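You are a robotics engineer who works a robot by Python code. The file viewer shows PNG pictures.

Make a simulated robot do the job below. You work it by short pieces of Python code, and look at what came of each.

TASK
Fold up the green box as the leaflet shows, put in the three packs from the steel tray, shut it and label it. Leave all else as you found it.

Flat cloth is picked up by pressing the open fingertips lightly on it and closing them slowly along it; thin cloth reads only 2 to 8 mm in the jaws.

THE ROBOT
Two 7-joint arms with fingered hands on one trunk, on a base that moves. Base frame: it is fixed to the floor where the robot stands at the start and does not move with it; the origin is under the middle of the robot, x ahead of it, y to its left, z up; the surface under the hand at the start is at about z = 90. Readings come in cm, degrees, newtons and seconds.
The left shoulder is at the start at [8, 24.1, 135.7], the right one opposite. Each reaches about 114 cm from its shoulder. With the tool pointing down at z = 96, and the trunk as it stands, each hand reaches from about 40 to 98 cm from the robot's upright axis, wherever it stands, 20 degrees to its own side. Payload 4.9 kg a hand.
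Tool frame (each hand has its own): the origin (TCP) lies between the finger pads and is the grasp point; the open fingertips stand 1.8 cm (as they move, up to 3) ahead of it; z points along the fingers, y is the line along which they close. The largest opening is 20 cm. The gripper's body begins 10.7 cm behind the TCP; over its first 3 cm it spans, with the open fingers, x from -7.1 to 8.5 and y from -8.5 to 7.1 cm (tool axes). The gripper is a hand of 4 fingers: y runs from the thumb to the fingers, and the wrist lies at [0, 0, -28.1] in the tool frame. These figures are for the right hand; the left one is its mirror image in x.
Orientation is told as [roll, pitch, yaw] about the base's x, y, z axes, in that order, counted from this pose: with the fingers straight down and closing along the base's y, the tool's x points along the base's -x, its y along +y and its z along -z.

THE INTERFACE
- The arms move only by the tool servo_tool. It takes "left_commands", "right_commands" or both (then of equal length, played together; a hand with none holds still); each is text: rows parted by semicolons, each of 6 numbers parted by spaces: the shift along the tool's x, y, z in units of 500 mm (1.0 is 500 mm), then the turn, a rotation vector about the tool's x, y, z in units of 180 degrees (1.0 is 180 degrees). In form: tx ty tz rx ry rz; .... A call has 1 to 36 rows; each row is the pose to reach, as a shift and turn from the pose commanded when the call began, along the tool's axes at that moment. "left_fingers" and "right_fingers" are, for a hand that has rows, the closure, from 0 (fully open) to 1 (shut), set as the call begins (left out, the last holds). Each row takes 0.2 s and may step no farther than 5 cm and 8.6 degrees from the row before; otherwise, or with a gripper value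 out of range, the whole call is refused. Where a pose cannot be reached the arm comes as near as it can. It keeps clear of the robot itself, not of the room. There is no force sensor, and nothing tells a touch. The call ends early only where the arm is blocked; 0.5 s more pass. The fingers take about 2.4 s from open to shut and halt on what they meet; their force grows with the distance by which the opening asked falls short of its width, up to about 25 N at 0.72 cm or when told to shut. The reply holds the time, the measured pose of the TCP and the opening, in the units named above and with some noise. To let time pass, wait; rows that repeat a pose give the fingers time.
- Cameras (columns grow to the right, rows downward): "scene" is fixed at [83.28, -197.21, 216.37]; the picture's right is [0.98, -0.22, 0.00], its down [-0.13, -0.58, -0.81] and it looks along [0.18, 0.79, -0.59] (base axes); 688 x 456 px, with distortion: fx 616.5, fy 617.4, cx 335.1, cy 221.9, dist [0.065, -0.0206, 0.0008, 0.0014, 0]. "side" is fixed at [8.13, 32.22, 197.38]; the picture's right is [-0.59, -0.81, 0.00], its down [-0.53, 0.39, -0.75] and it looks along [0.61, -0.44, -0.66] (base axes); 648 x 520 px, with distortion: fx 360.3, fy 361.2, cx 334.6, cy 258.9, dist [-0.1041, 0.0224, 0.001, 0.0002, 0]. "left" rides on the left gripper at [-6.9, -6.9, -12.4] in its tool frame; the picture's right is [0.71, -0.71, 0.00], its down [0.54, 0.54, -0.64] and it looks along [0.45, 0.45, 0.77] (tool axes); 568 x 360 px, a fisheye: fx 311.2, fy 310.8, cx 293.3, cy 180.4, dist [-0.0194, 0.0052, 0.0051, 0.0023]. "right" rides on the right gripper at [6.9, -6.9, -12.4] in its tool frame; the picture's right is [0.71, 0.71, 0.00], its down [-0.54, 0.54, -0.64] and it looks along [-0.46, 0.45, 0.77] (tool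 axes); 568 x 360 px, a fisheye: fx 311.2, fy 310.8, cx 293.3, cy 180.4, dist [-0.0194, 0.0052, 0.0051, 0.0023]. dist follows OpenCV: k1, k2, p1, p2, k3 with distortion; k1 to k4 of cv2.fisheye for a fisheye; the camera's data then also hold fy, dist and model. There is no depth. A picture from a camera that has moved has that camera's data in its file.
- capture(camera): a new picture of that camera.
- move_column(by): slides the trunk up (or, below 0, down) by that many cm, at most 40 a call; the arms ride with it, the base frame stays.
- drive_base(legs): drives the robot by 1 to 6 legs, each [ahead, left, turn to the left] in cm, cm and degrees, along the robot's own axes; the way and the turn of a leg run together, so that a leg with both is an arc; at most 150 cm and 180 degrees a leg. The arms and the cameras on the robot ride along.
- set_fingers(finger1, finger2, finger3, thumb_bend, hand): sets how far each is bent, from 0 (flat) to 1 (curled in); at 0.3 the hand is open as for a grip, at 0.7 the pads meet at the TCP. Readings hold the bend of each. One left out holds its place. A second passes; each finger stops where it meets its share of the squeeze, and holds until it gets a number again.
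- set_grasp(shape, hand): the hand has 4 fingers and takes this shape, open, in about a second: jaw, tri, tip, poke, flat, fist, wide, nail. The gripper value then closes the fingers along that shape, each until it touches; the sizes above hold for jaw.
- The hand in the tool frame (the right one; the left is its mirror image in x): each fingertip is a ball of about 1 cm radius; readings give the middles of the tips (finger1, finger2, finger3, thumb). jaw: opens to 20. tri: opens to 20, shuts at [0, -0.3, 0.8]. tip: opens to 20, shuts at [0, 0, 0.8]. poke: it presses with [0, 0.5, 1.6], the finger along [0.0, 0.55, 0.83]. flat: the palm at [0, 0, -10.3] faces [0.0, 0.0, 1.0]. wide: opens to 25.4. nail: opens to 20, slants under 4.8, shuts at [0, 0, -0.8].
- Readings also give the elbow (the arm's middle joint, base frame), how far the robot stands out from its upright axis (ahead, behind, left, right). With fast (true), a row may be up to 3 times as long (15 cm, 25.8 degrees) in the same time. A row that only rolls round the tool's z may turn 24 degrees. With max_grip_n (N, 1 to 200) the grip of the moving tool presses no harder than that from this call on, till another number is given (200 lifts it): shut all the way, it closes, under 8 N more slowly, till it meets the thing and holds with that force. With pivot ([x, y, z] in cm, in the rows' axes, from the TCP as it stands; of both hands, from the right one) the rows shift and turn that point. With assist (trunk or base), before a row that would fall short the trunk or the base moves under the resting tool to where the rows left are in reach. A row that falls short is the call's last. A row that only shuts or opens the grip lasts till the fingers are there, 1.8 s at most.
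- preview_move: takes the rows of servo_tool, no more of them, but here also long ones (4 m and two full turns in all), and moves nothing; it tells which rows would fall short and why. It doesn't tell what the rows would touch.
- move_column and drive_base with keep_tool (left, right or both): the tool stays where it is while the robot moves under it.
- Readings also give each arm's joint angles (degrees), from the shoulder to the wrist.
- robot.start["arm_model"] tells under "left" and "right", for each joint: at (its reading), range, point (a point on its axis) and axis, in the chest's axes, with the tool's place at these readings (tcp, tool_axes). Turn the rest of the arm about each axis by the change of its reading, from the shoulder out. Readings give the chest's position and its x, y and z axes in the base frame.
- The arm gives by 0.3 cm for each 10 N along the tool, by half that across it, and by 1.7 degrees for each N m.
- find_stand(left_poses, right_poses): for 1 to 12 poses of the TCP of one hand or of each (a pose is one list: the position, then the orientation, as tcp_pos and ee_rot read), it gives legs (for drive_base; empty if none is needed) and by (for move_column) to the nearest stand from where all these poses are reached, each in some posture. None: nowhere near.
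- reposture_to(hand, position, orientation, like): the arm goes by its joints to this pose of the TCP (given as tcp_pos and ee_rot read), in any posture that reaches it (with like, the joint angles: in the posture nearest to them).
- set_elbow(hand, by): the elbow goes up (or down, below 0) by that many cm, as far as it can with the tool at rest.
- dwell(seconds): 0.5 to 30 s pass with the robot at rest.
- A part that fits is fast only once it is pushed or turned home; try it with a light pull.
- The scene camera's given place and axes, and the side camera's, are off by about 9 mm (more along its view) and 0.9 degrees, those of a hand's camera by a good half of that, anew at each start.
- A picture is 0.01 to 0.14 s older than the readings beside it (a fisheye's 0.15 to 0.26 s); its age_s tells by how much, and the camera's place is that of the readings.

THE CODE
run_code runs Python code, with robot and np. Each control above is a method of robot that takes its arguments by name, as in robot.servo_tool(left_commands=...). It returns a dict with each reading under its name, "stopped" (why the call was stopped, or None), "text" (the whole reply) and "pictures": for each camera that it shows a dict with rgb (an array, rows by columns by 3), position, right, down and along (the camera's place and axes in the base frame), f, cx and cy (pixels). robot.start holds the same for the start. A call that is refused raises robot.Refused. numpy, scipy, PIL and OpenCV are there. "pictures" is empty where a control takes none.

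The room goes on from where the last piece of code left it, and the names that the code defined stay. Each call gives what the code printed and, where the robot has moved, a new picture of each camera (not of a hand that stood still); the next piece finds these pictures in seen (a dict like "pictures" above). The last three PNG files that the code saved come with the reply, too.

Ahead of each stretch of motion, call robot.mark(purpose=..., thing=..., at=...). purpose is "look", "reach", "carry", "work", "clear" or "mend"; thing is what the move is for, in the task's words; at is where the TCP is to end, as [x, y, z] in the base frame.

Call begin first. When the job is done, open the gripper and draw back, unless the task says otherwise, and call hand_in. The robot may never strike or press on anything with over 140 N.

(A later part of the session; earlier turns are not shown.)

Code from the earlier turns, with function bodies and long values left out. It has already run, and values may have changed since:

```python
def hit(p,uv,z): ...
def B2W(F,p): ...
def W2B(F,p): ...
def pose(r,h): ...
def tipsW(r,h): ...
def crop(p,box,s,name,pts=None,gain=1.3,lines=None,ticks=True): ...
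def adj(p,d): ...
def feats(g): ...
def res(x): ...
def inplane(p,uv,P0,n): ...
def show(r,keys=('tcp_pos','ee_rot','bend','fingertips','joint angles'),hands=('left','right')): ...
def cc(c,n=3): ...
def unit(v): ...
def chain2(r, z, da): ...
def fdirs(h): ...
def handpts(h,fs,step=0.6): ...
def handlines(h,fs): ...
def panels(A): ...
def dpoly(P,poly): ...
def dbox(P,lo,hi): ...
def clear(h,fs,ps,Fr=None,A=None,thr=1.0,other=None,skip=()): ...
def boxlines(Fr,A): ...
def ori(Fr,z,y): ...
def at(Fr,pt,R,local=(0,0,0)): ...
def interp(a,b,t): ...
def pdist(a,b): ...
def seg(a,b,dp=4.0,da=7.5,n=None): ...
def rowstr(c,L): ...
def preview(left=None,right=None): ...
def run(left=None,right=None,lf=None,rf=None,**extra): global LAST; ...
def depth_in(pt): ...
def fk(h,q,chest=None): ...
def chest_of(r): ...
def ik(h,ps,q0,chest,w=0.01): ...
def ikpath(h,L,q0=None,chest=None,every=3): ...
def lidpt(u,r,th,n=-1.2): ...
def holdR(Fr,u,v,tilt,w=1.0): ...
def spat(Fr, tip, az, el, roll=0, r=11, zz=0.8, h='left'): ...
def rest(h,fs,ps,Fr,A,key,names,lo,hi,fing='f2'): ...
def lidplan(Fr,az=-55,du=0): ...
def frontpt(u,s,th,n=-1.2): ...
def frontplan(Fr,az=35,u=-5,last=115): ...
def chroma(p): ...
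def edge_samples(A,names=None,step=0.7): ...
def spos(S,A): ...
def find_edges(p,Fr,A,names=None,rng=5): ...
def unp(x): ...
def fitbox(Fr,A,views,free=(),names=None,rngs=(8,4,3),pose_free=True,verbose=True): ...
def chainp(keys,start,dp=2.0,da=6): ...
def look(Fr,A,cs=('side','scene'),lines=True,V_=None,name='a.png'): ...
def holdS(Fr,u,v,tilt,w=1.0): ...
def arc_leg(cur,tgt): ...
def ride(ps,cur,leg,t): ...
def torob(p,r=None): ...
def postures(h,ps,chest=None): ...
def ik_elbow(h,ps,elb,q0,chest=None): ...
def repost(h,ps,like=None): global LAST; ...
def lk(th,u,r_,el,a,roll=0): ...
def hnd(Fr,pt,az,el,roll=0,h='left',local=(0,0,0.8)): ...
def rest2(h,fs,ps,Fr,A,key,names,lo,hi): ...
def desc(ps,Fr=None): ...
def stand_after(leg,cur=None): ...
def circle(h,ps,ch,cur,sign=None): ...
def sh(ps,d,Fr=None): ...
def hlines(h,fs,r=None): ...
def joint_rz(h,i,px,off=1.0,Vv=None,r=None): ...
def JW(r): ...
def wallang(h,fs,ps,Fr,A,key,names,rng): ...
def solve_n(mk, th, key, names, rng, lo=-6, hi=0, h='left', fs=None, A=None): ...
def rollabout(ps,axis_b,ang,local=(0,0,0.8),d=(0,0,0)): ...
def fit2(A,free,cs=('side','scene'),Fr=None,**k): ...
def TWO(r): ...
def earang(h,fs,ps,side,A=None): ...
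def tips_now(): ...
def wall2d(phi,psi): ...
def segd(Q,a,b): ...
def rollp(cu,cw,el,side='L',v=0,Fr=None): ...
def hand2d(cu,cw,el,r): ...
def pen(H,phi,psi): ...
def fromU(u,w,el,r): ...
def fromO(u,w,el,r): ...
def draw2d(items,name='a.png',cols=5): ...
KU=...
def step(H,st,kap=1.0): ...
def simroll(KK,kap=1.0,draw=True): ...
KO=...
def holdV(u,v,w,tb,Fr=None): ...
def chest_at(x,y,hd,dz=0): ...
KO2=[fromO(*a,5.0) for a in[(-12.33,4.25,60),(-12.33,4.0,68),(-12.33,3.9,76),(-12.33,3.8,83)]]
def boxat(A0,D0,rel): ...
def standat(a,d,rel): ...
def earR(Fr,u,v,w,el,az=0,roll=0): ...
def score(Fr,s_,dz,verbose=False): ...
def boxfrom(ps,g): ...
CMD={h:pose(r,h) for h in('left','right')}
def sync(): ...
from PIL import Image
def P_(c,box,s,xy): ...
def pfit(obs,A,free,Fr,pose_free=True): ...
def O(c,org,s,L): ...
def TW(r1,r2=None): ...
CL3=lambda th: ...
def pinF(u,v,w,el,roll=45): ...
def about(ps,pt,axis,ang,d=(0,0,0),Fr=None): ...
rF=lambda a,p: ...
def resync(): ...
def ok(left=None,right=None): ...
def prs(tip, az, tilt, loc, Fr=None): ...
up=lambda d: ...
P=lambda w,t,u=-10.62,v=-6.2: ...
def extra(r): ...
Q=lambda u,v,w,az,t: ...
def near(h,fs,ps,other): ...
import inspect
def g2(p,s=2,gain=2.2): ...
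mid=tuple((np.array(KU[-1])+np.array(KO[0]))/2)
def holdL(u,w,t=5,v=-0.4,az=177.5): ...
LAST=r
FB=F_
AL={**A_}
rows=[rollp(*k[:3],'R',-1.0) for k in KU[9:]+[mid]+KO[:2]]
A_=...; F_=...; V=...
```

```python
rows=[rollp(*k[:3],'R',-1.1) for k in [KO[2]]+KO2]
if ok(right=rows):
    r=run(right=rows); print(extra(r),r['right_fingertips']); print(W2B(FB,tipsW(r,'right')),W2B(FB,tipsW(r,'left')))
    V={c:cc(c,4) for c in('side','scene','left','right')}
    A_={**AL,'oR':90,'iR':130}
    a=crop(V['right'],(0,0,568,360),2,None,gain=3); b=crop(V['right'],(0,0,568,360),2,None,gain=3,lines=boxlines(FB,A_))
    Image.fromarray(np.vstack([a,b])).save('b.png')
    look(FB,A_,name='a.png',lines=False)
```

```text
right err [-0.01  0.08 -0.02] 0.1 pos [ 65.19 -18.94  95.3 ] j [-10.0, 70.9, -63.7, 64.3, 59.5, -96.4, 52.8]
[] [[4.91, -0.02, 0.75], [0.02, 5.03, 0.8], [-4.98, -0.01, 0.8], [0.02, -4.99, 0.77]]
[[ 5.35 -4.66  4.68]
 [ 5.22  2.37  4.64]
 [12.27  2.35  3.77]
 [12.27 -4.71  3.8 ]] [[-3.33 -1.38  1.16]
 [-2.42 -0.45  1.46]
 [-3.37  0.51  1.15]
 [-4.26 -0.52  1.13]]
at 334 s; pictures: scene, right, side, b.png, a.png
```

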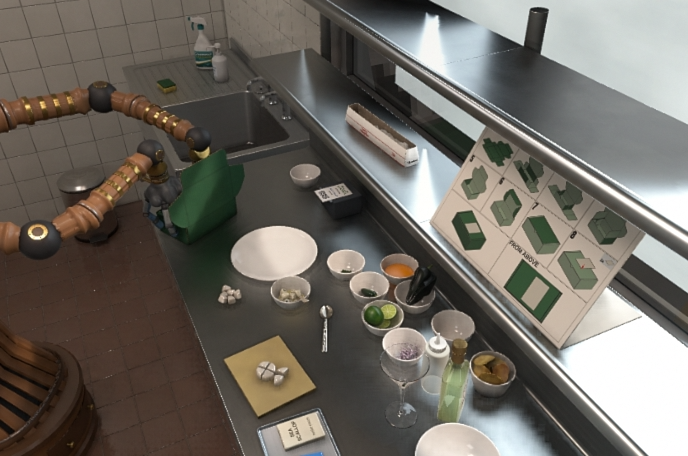

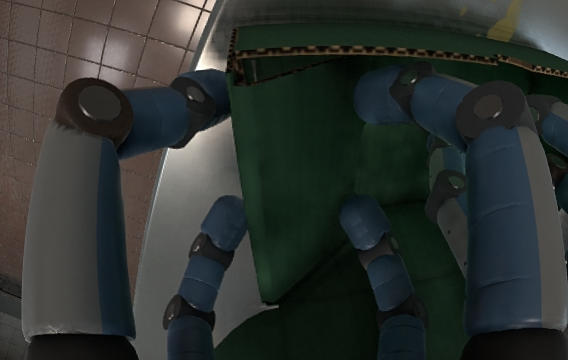

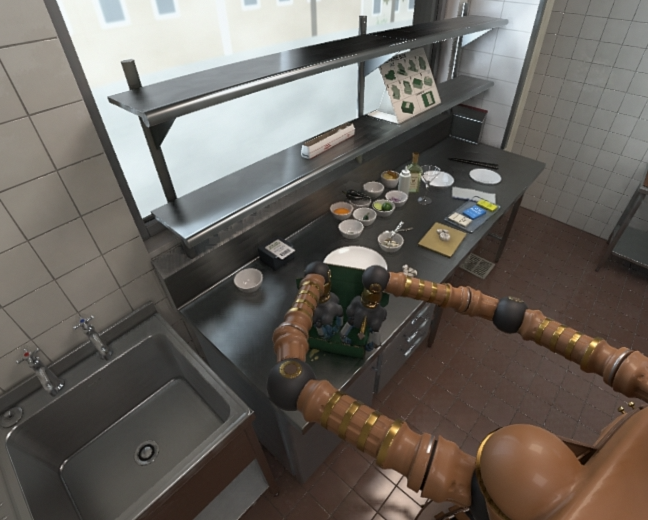

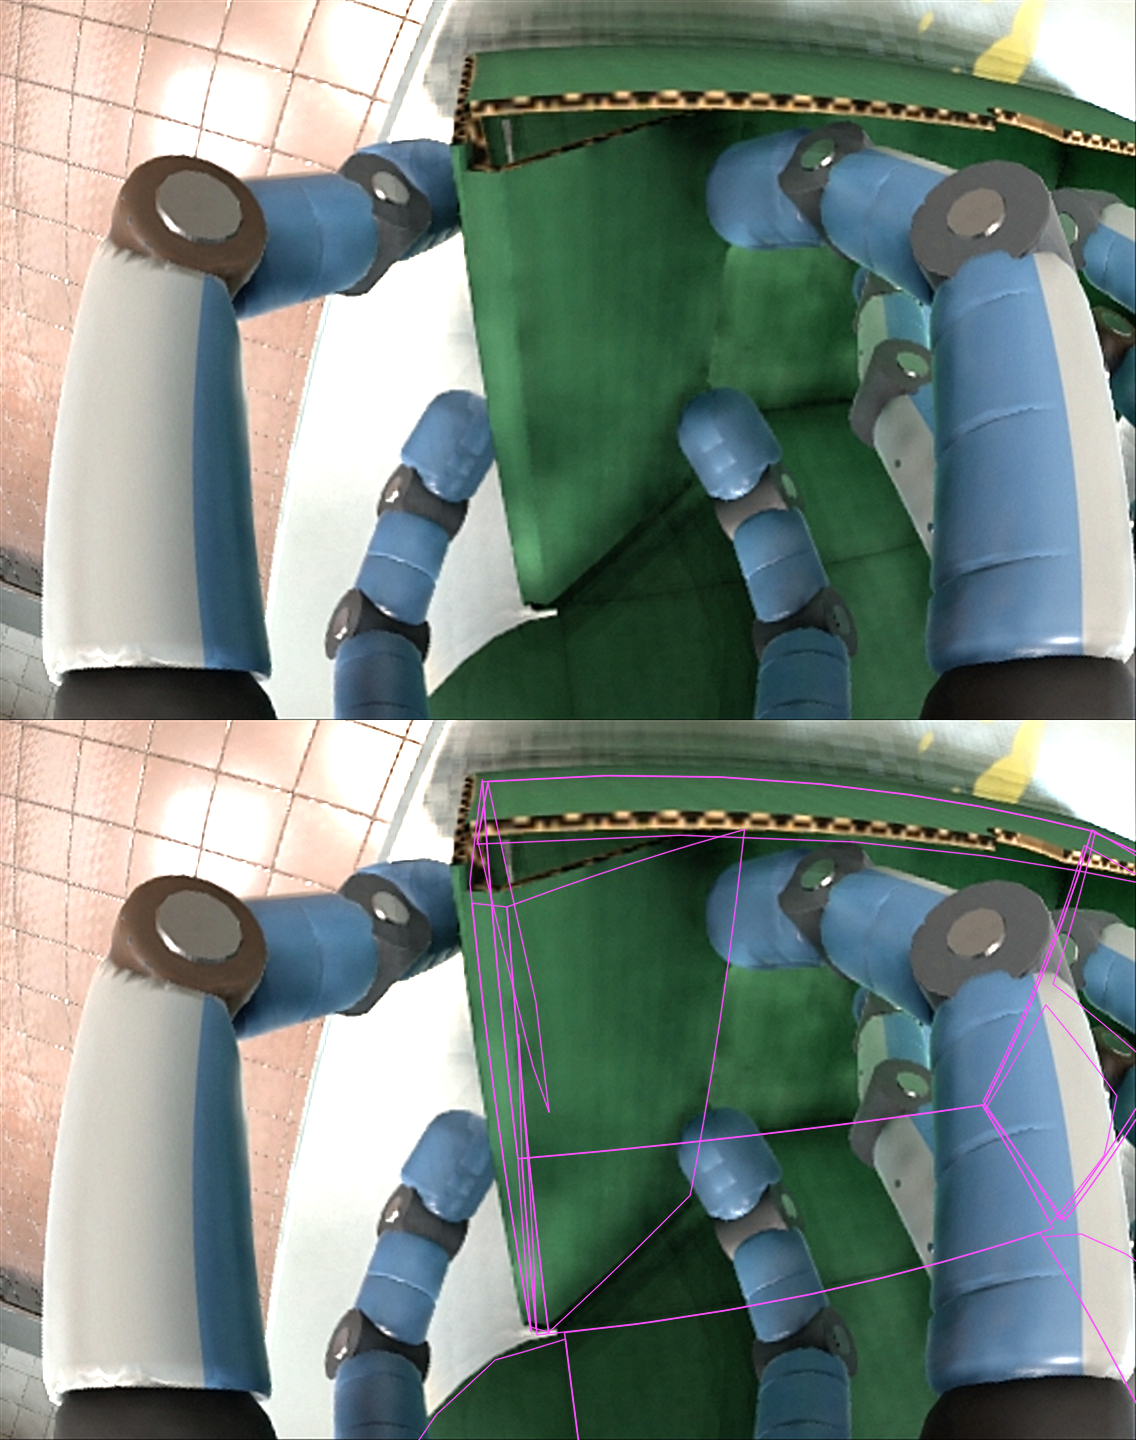

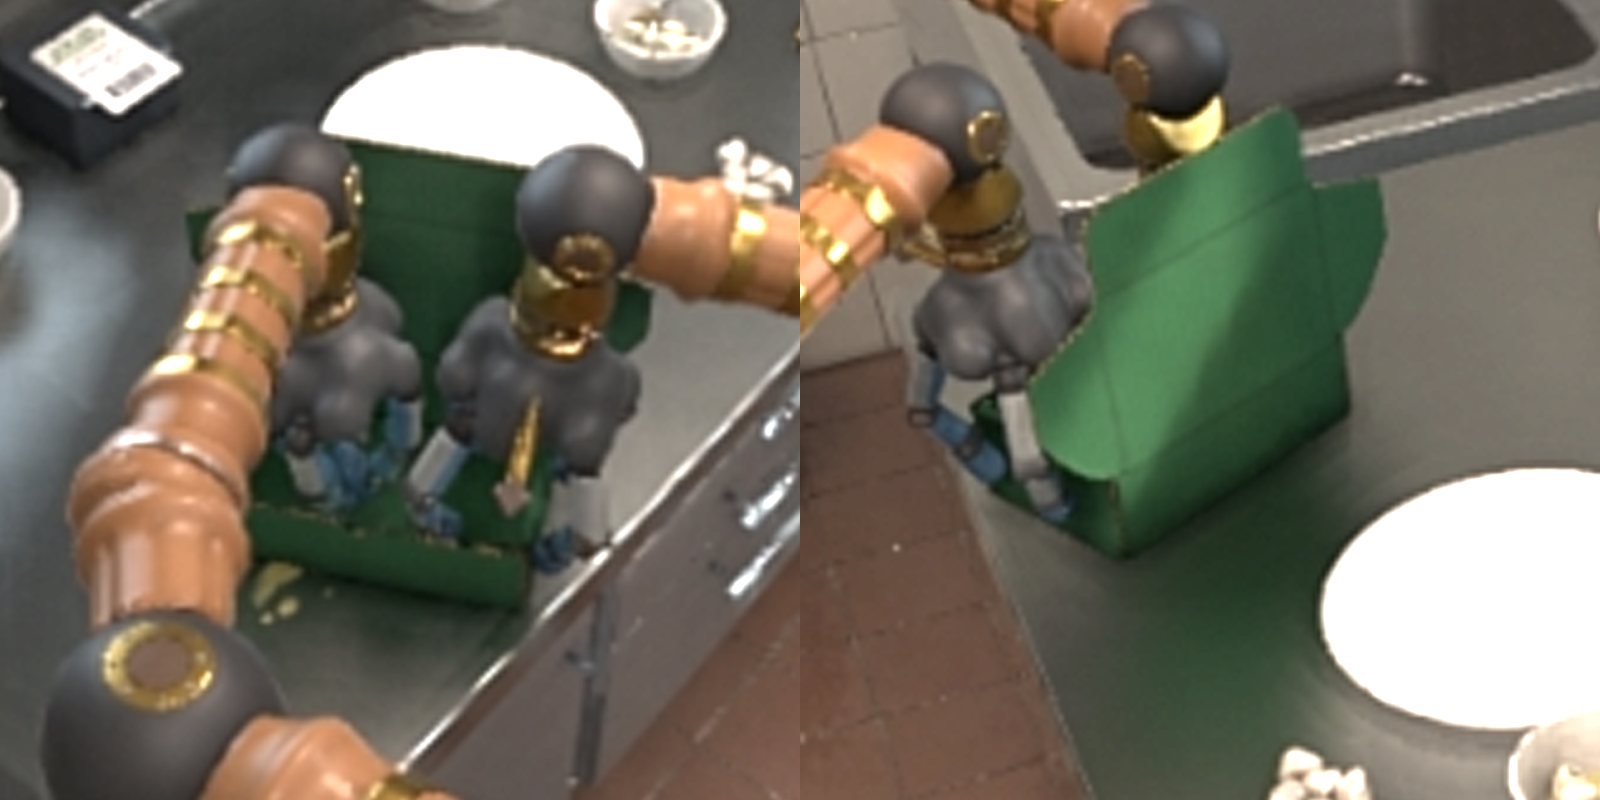

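```python
ka=rollp(*fromO(-12.35,2.8,88,3.6)[:3],'R',-1.05); kb=rollp(-10.9,1.7,90,'R',-1.0); kc=rollp(-10.9,1.3,90,'R',-1.0)
La=seg(CMD['right'],ka,n=3); Lb=seg(ka,kb,n=4)+seg(kb,kc,n=2)
robot.mark(purpose='work',thing='green box, press right inner wall against the ears',at=list(map(float,kc[0])))
if ok(right=La+Lb):
    r=run(right=La,rf=0.74); print(W2B(FB,tipsW(r,'right')),r['right_fingertips'])
    r=run(right=Lb,rf=1.0); print(extra(r),r['right_fingertips'],r['right_gripper_width']); print(W2B(FB,tipsW(r,'right')),W2B(FB,tipsW(r,'left')))
    V={c:cc(c,6) for c in('side','scene','left','right')}
    Image.fromarray(np.vstack([g2(V[c],2,2.6) for c in('right','left')])).save('b.png')
```

```text
right err [-0.01 -0.02  0.34] 0.5 pos [ 64.51 -19.66  94.33] j [-11.9, 71.7, -64.2, 60.0, 60.3, -99.1, 51.4]
[[ 8.4  -2.1   4.33]
 [ 8.31  0.02  4.34]
 [11.83  0.38  3.84]
 [11.76 -2.93  3.82]] [[1.78, 0.3, -0.24], [0.34, 1.85, -0.24], [-2.41, -0.41, 0.11], [-0.01, -2.69, 0.13]]
right err [0.28 0.18 0.7 ] 0.6 pos [ 64.01 -20.18  93.1 ] j [-12.0, 71.0, -64.6, 59.5, 59.9, -99.7, 51.4]
[] [[1.69, 0.44, -0.29], [0.46, 1.63, -0.35], [-1.65, -0.43, -0.32], [-0.01, -1.98, -0.04]] 5.28
[[ 9.06 -1.84  3.1 ]
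 [ 9.1  -0.13  3.17]
 [12.04 -0.1   3.11]
 [11.97 -2.35  2.82]] [[-3.52 -1.27  1.27]
 [-2.69 -0.36  1.51]
 [-3.57  0.62  1.26]
 [-4.5  -0.43  1.18]]
at 337 s; pictures: scene, right, side, b.png
```

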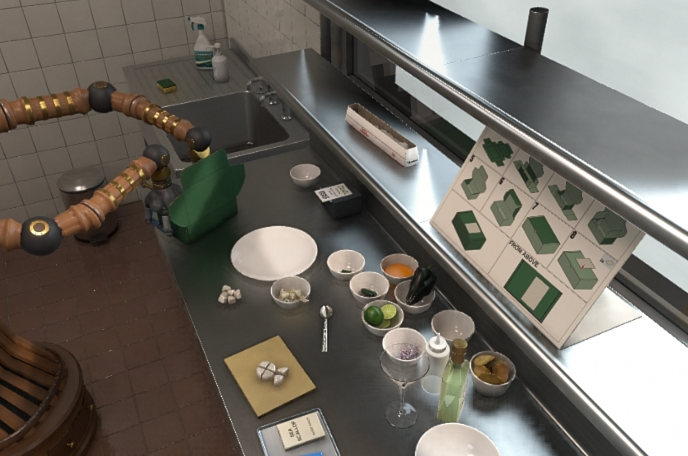

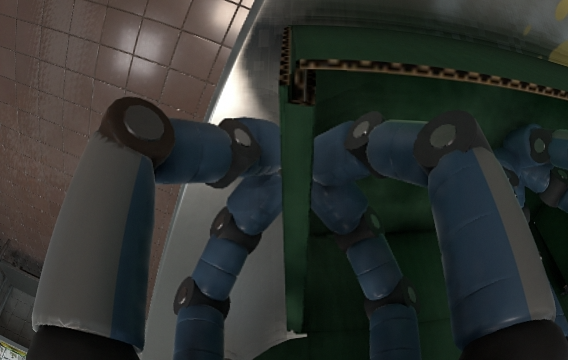

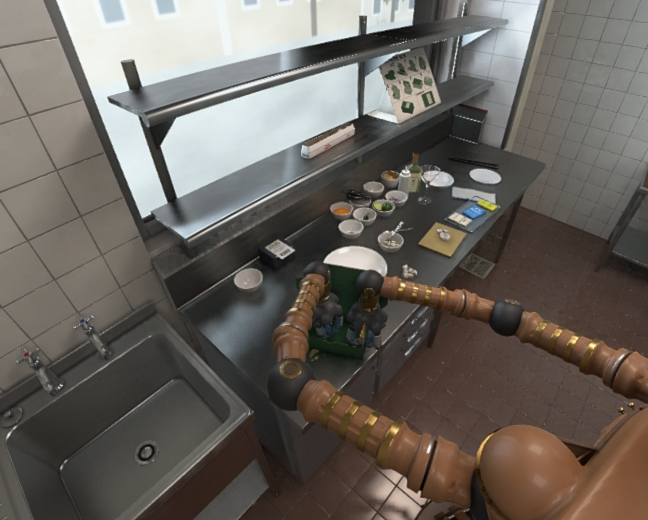

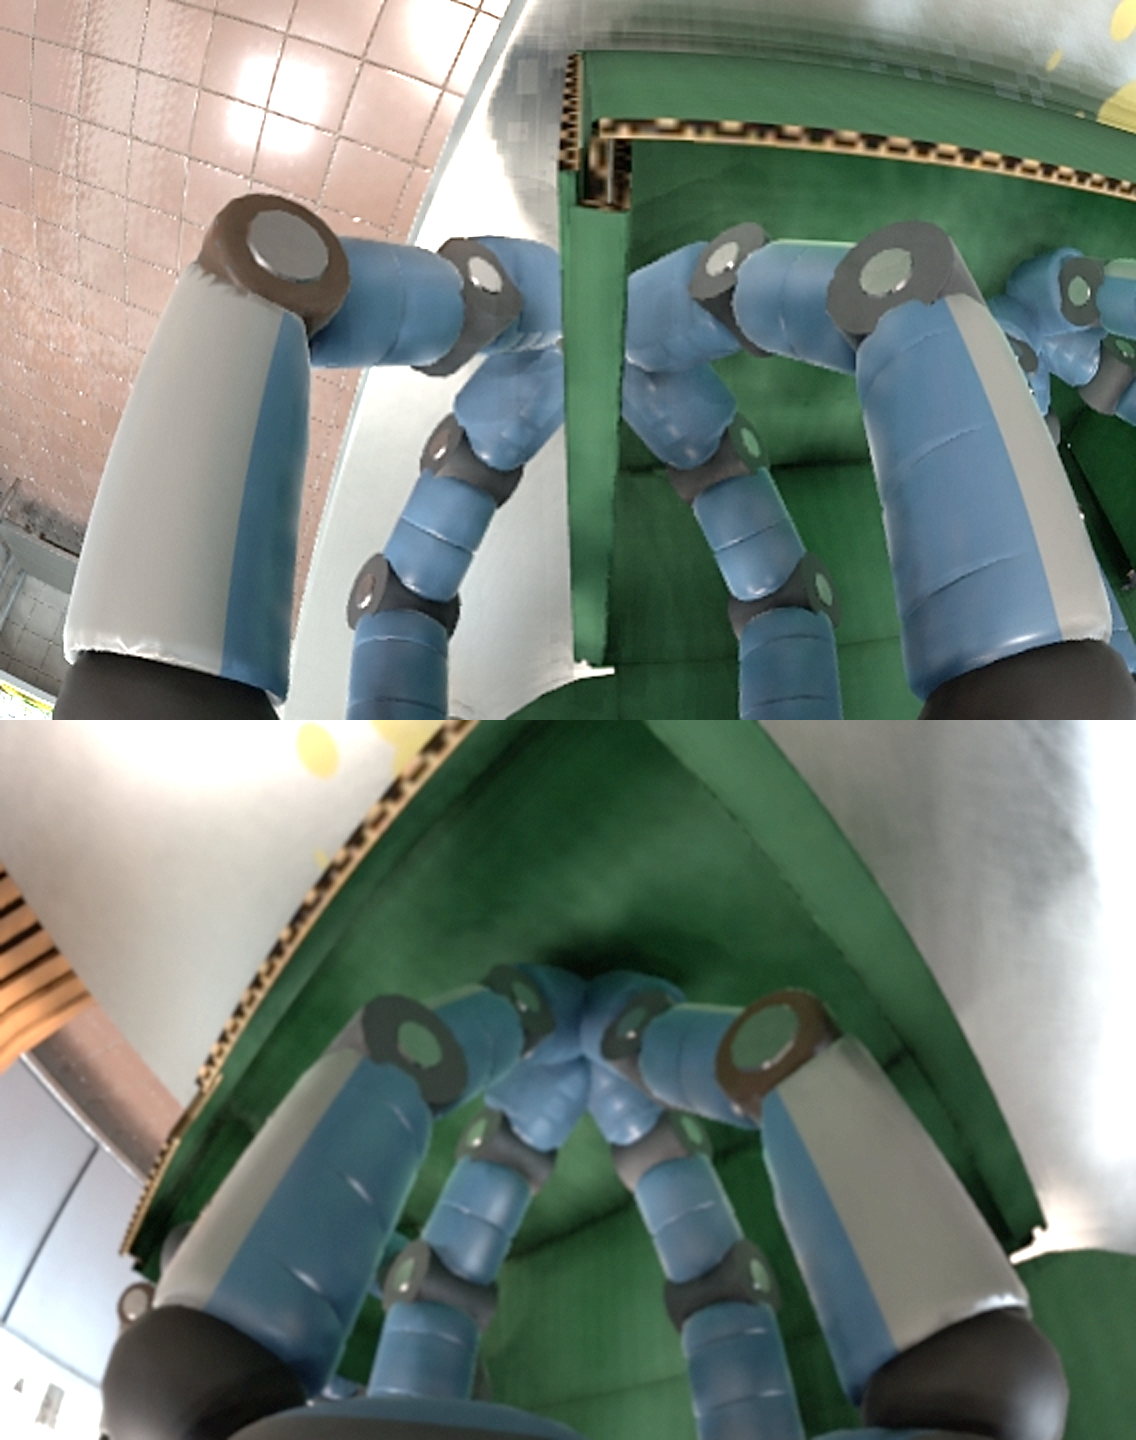

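```python
V={c:cc(c,16) for c in('right','left')}; V.update({c:cc(c,6) for c in('side','scene')})
a=crop(V['right'],(260,20,360,120),8,None,gain=3.5); b=crop(V['right'],(250,260,350,360),8,None,gain=3.5)
Image.fromarray(np.hstack([a,b])).save('a.png')
A_={**AL,'oR':90,'iR':180,'eFR':90,'eBR':90}
F_,A_=fit2(A_,('lid',),rngs=(5,3,2))
look(F_,A_,name='b.png')
for uv,w in[((280,85),7.55),((314,104),7.57),((287,333),7.55),((303,333),7.57),((292,26),0)]:
    print(uv,np.round(W2B(F_,hit(V['right'],uv,90.3+w)),2))
print(W2B(F_,tipsW(LAST,'right')),W2B(F_,tipsW(LAST,'left')))
```

```text
fit [69, 187] med 0.47 [ 72.95 -14.31 -51.07] {'lid': np.float64(6.5)}
(280, 85) [[11.22 -7.9   7.55]]
(314, 104) [[10.45 -7.43  7.57]]
(287, 333) [[11.29  6.06  7.55]]
(303, 333) [[10.41  6.03  7.57]]
(292, 26) [[10.92 -7.64  0.  ]]
[[ 9.14 -1.95  3.1 ]
 [ 9.16 -0.24  3.17]
 [12.11 -0.18  3.11]
 [12.06 -2.44  2.82]] [[-3.45 -1.48  1.27]
 [-2.63 -0.56  1.51]
 [-3.52  0.41  1.26]
 [-4.43 -0.64  1.18]]
at 337 s; pictures: a.png, b.png
```

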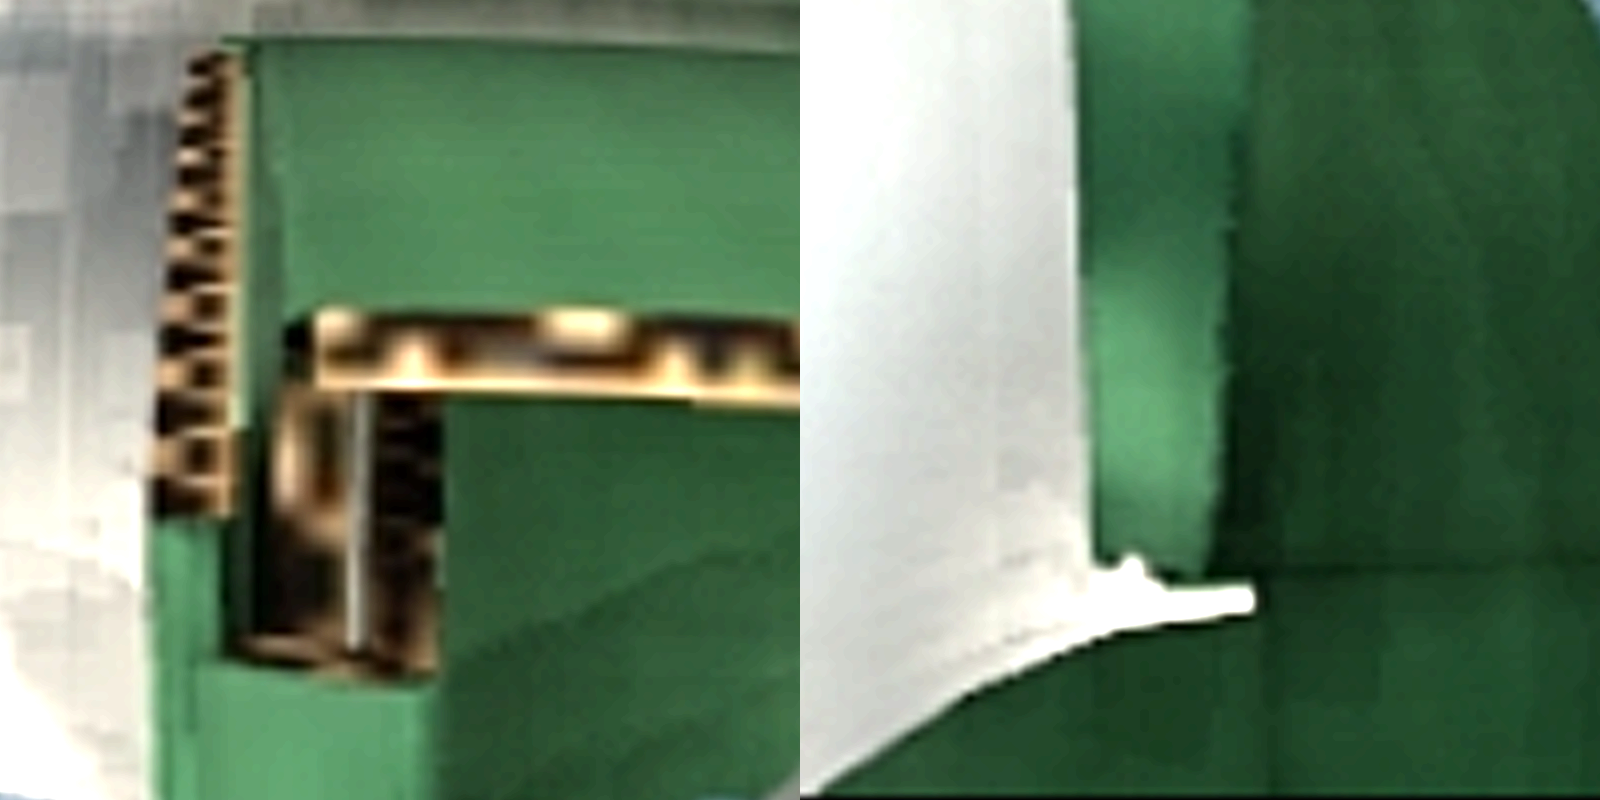

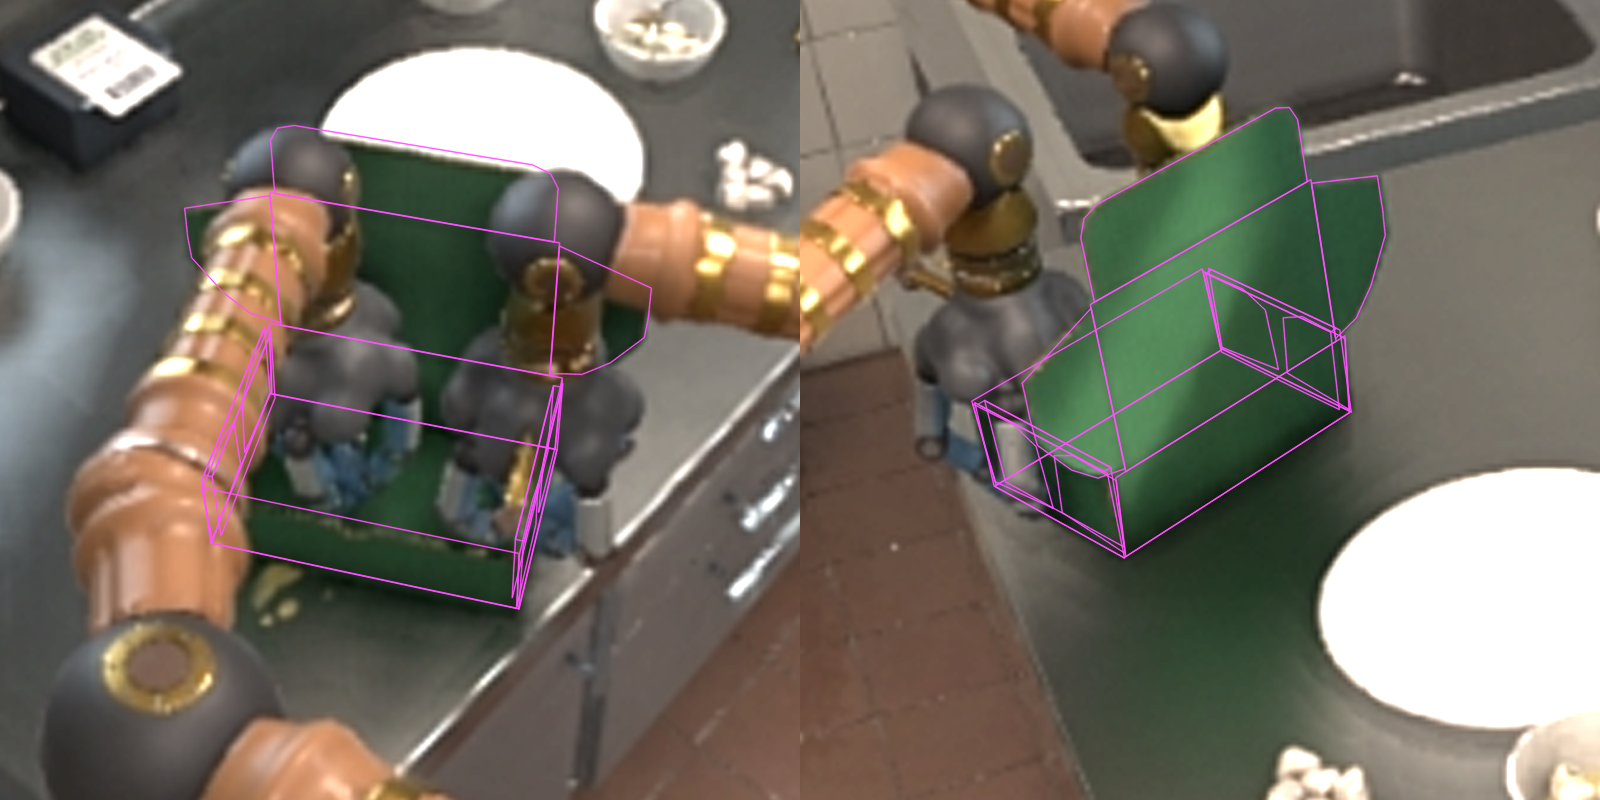

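```python
FB=F_; AL=A_
print(W2B(FB,CMD['right'][0]+CMD['right'][1]@np.array([0,0,.8])))
c0=CMD['right']; k1=(c0[0]+np.array([0,0,0.5]),c0[1]); k2=(c0[0]+np.array([0,0,1.0]),c0[1])
if ok(right=[k1,k2]):
    r=run(right=[k1,k2]); print(extra(r),r['right_fingertips'],r['right_gripper_width']); print(W2B(FB,tipsW(r,'right')),W2B(FB,tipsW(r,'left')))
    V.update({c:cc(c,16) for c in('right',)})
    a=crop(V['right'],(260,20,360,120),8,None,gain=3.5); b=crop(V['right'],(220,120,380,280),5,None,gain=3.5)
    Image.fromarray(np.hstack([a,b])).save('a.png')
```

```text
[10.97 -1.09  1.3 ]
right err [ 0.23  0.05 -0.28] 0.2 pos [ 63.96 -20.31  93.12] j [-11.7, 71.8, -65.9, 59.5, 61.4, -99.8, 51.9]
[] [[1.53, 0.32, -0.06], [0.43, 1.42, -0.1], [-1.27, -0.4, -0.18], [0.0, -1.65, 0.0]] 4.24
[[ 9.46 -1.85  2.88]
 [ 9.45 -0.29  2.92]
 [11.94 -0.36  3.  ]
 [11.93 -2.14  2.82]] [[-3.41 -1.54  1.24]
 [-2.58 -0.62  1.48]
 [-3.47  0.35  1.22]
 [-4.29 -0.73  1.07]]
at 338 s; pictures: scene, right, side, a.png
```

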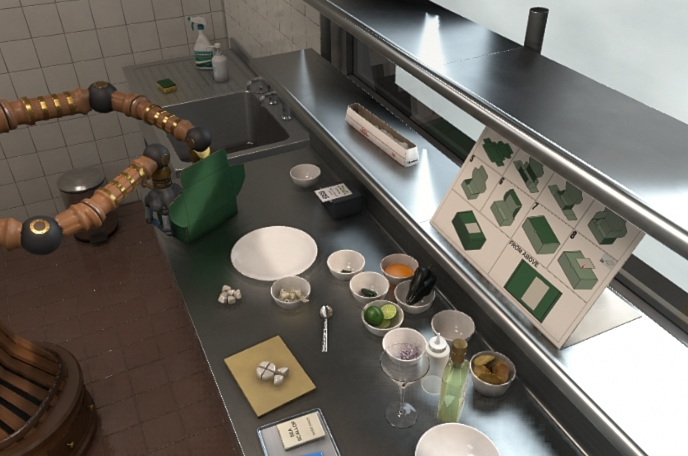

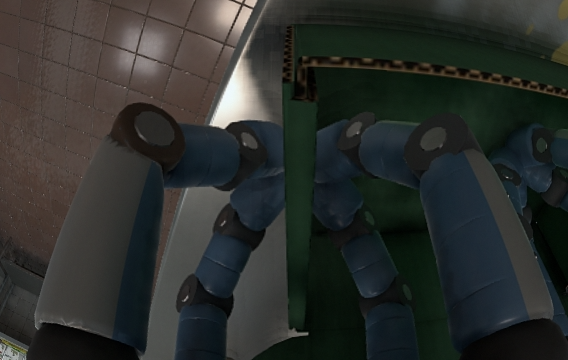

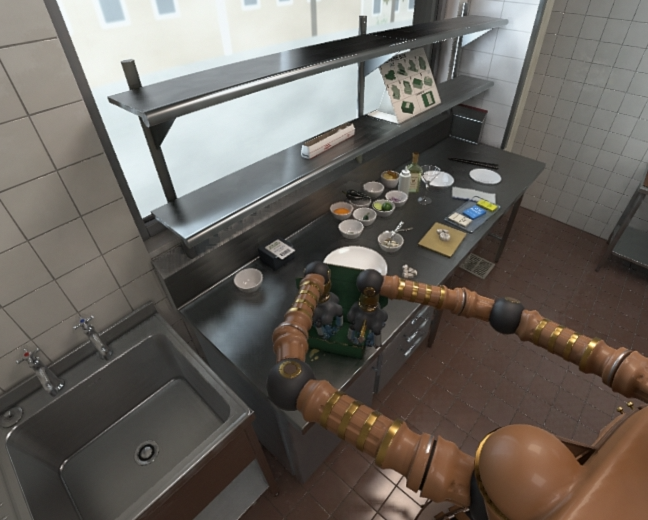

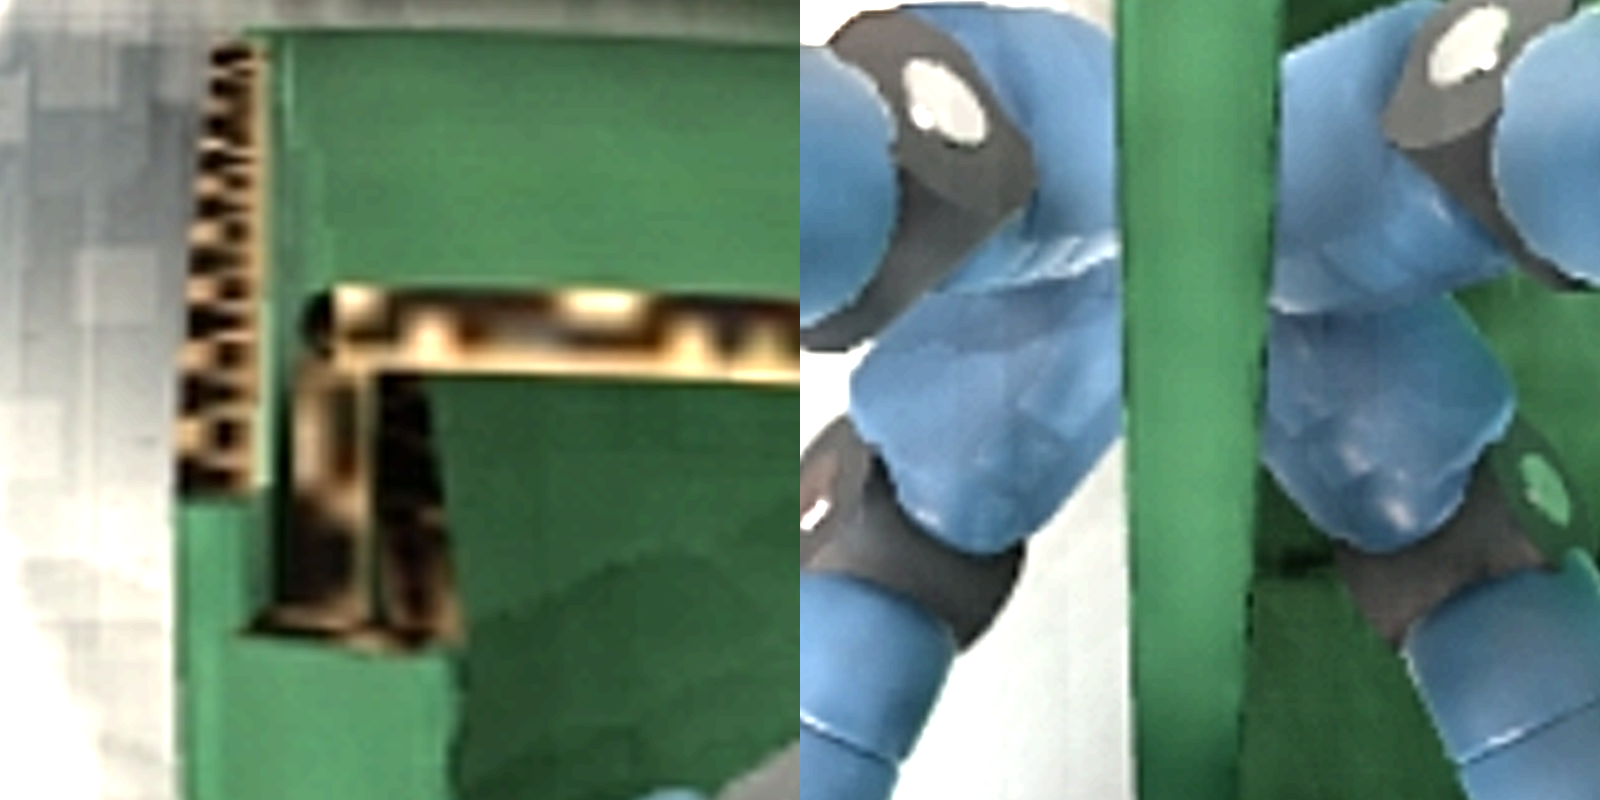

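```python
V.update({c:cc(c,24) for c in('left',)})
pts=[B2W(FB,p) for p in([10.4,2.3,0.1],[10.4,5.15,0.1],[10.4,-2.3,0.1],[10.4,-5.15,0.1])]
a=crop(V['left'],(70,170,290,360),6,'a.png',pts=pts,gain=5)
```

```text
at 338 s; pictures: a.png
```

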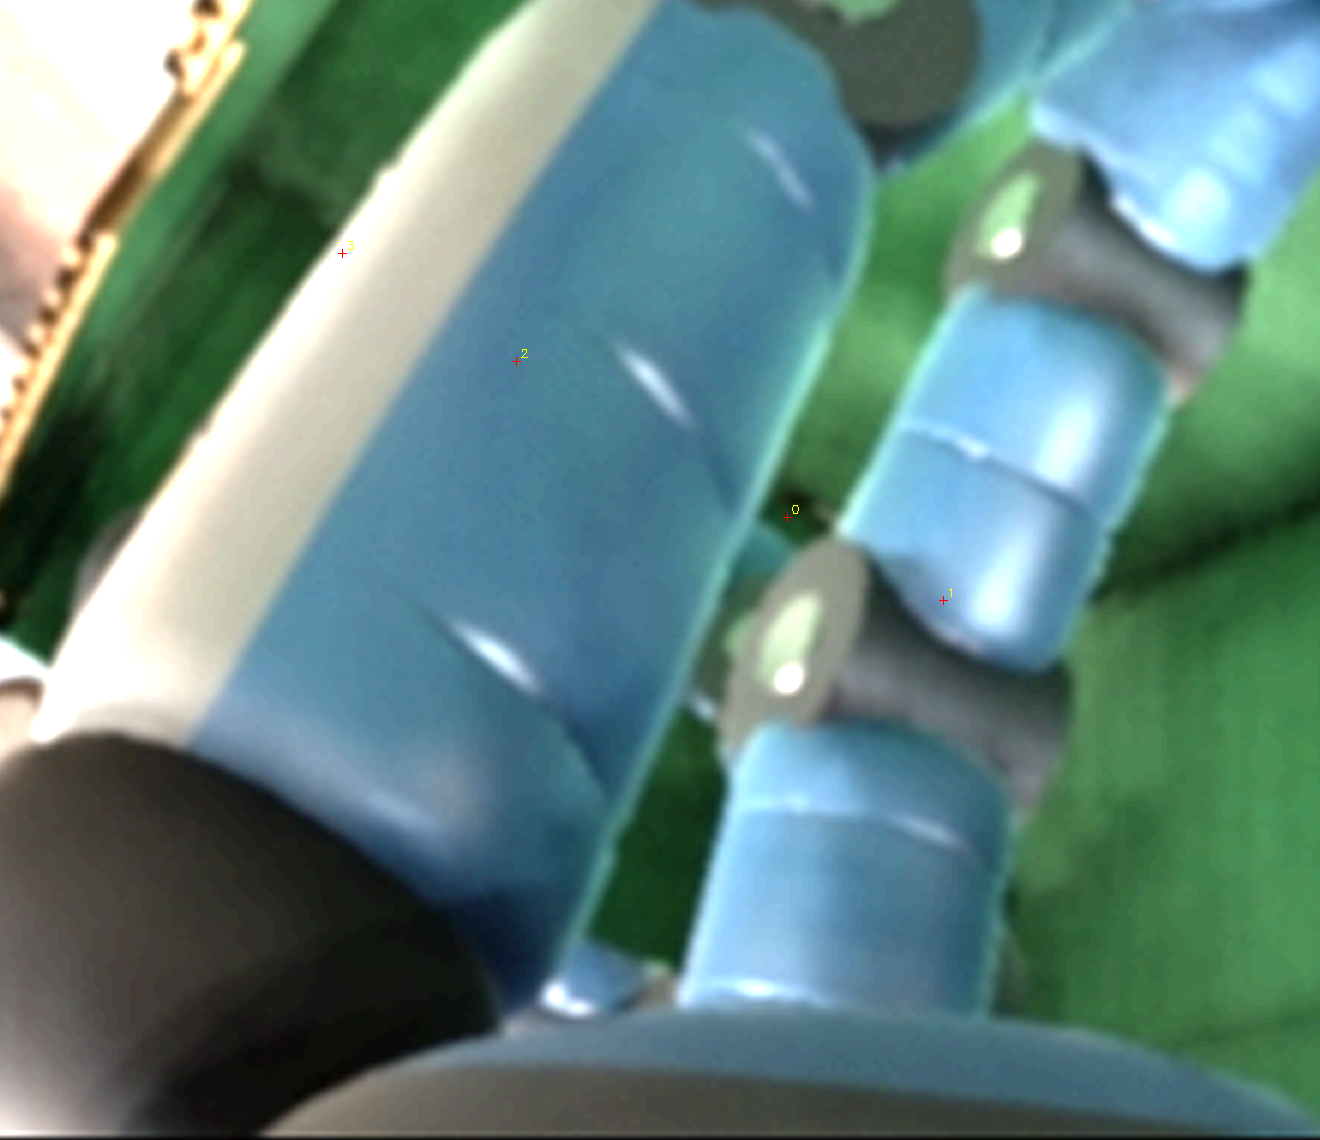

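```python
REF1=dict(V)
c0=CMD['right']; ks=[(c0[0]+np.array([0,0,-d]),c0[1]) for d in(0.5,0.95,1.35)]
robot.mark(purpose='work',thing='green box, press right inner wall down',at=list(map(float,ks[-1][0])))
if ok(right=ks):
    r=run(right=ks); print(extra(r),r['right_fingertips'],r['right_gripper_width']); print(W2B(FB,tipsW(r,'right')),W2B(FB,tipsW(r,'left')))
    V.update({c:cc(c,20) for c in('right','left')})
    a=crop(V['right'],(260,20,360,120),8,None,gain=3.5); b=crop(V['left'],(185,235,225,275),10,None,gain=6); c=crop(REF1['left'],(185,235,225,275),10,None,gain=6)
    Image.fromarray(np.hstack([a,np.vstack([c,b])])).save('a.png')
```

```text
right err [ 0.1  -0.02  0.76] 0.3 pos [ 63.83 -20.38  92.81] j [-11.8, 71.4, -65.8, 59.2, 60.9, -99.4, 51.5]
[] [[1.34, 0.31, -0.18], [0.43, 1.42, -0.1], [-1.19, -0.37, -0.31], [-0.05, -1.61, -0.15]] 4.28
[[ 9.74 -1.75  2.69]
 [ 9.59 -0.32  2.62]
 [12.01 -0.43  2.82]
 [12.09 -2.11  2.65]] [[-3.39 -1.56  1.23]
 [-2.56 -0.64  1.47]
 [-3.45  0.33  1.22]
 [-4.27 -0.74  1.07]]
at 339 s; pictures: scene, side, a.png
```

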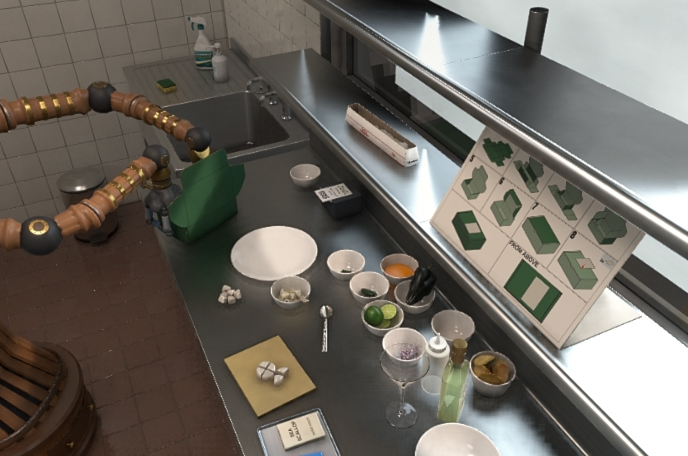

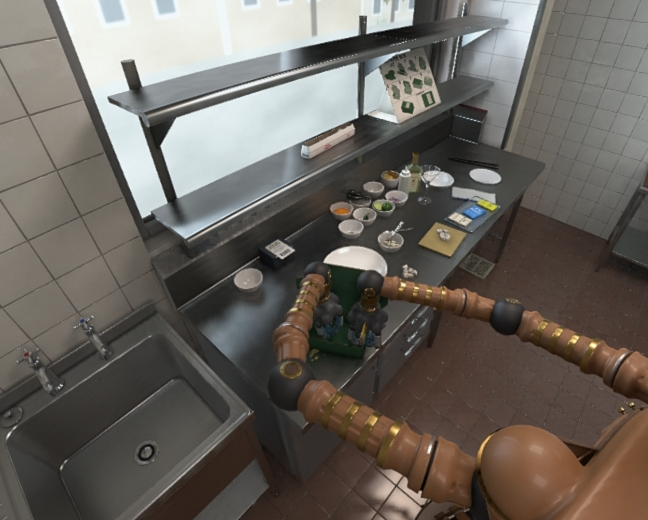

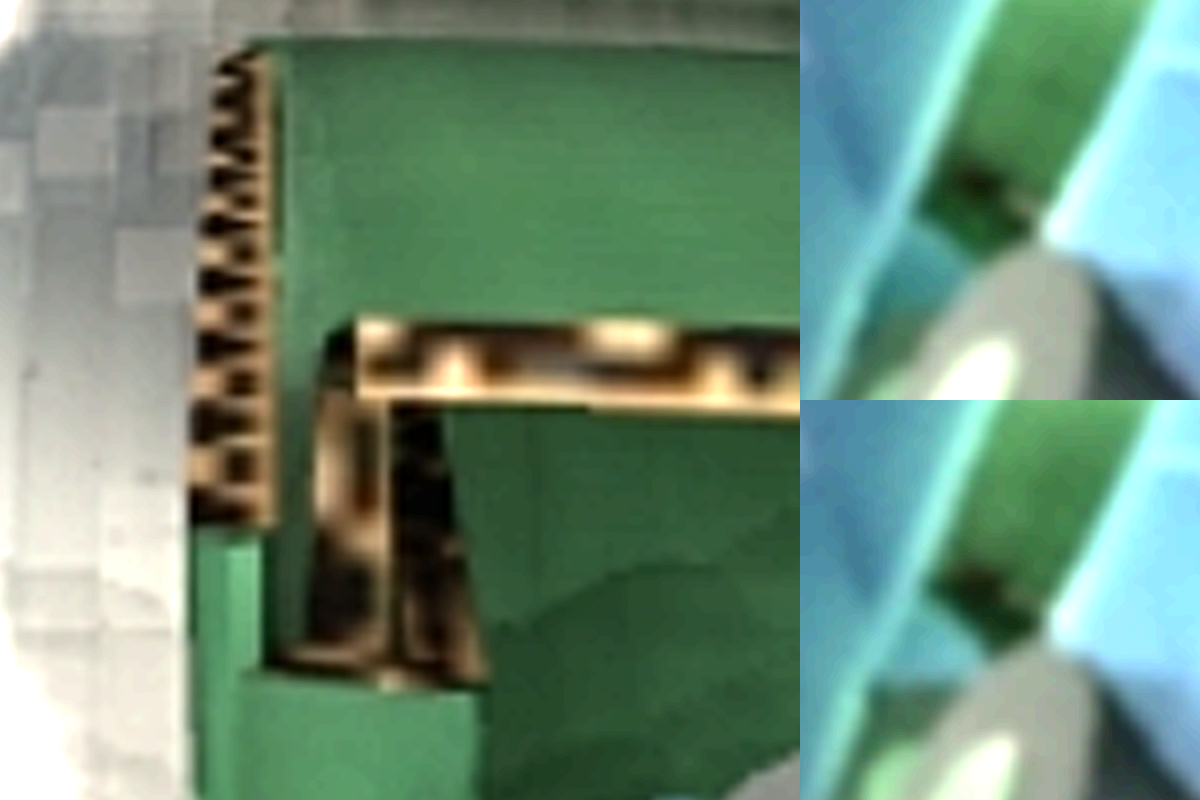

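```python
k=rollp(-10.9,1.7,90,'R',-1.1); ks=seg(CMD['right'],k,n=3)
robot.mark(purpose='clear',thing='green box, right wall',at=list(map(float,k[0])))
if ok(right=ks):
    r=run(right=ks,rf=0.76); print(extra(r),r['right_fingertips'],r['right_gripper_width']); print(W2B(FB,tipsW(r,'right')),W2B(FB,tipsW(r,'left')))
    V.update({c:cc(c,12) for c in('right','left')})
    a=crop(V['right'],(260,20,360,120),8,None,gain=3.5); b=crop(V['left'],(165,215,245,295),10,None,gain=6)
    Image.fromarray(np.hstack([a,b])).save('a.png'); Image.fromarray(g2(V['right'],2,2.8)).save('b.png')
```

```text
right err [-0.08 -0.    0.  ] 0.3 pos [ 63.7  -20.31  92.8 ] j [-11.9, 71.5, -65.7, 59.2, 60.9, -99.7, 51.7]
[] [[1.7, 0.41, -0.1], [0.45, 1.55, -0.11], [-1.55, -0.36, -0.22], [0.03, -1.83, -0.01]] 4.77
[[ 9.48 -2.07  2.6 ]
 [ 9.55 -0.38  2.61]
 [12.31 -0.3   2.72]
 [12.24 -2.46  2.5 ]] [[-3.41 -1.55  1.24]
 [-2.58 -0.64  1.48]
 [-3.47  0.34  1.22]
 [-4.29 -0.74  1.07]]
at 340 s; pictures: scene, right, side, a.png, b.png
```

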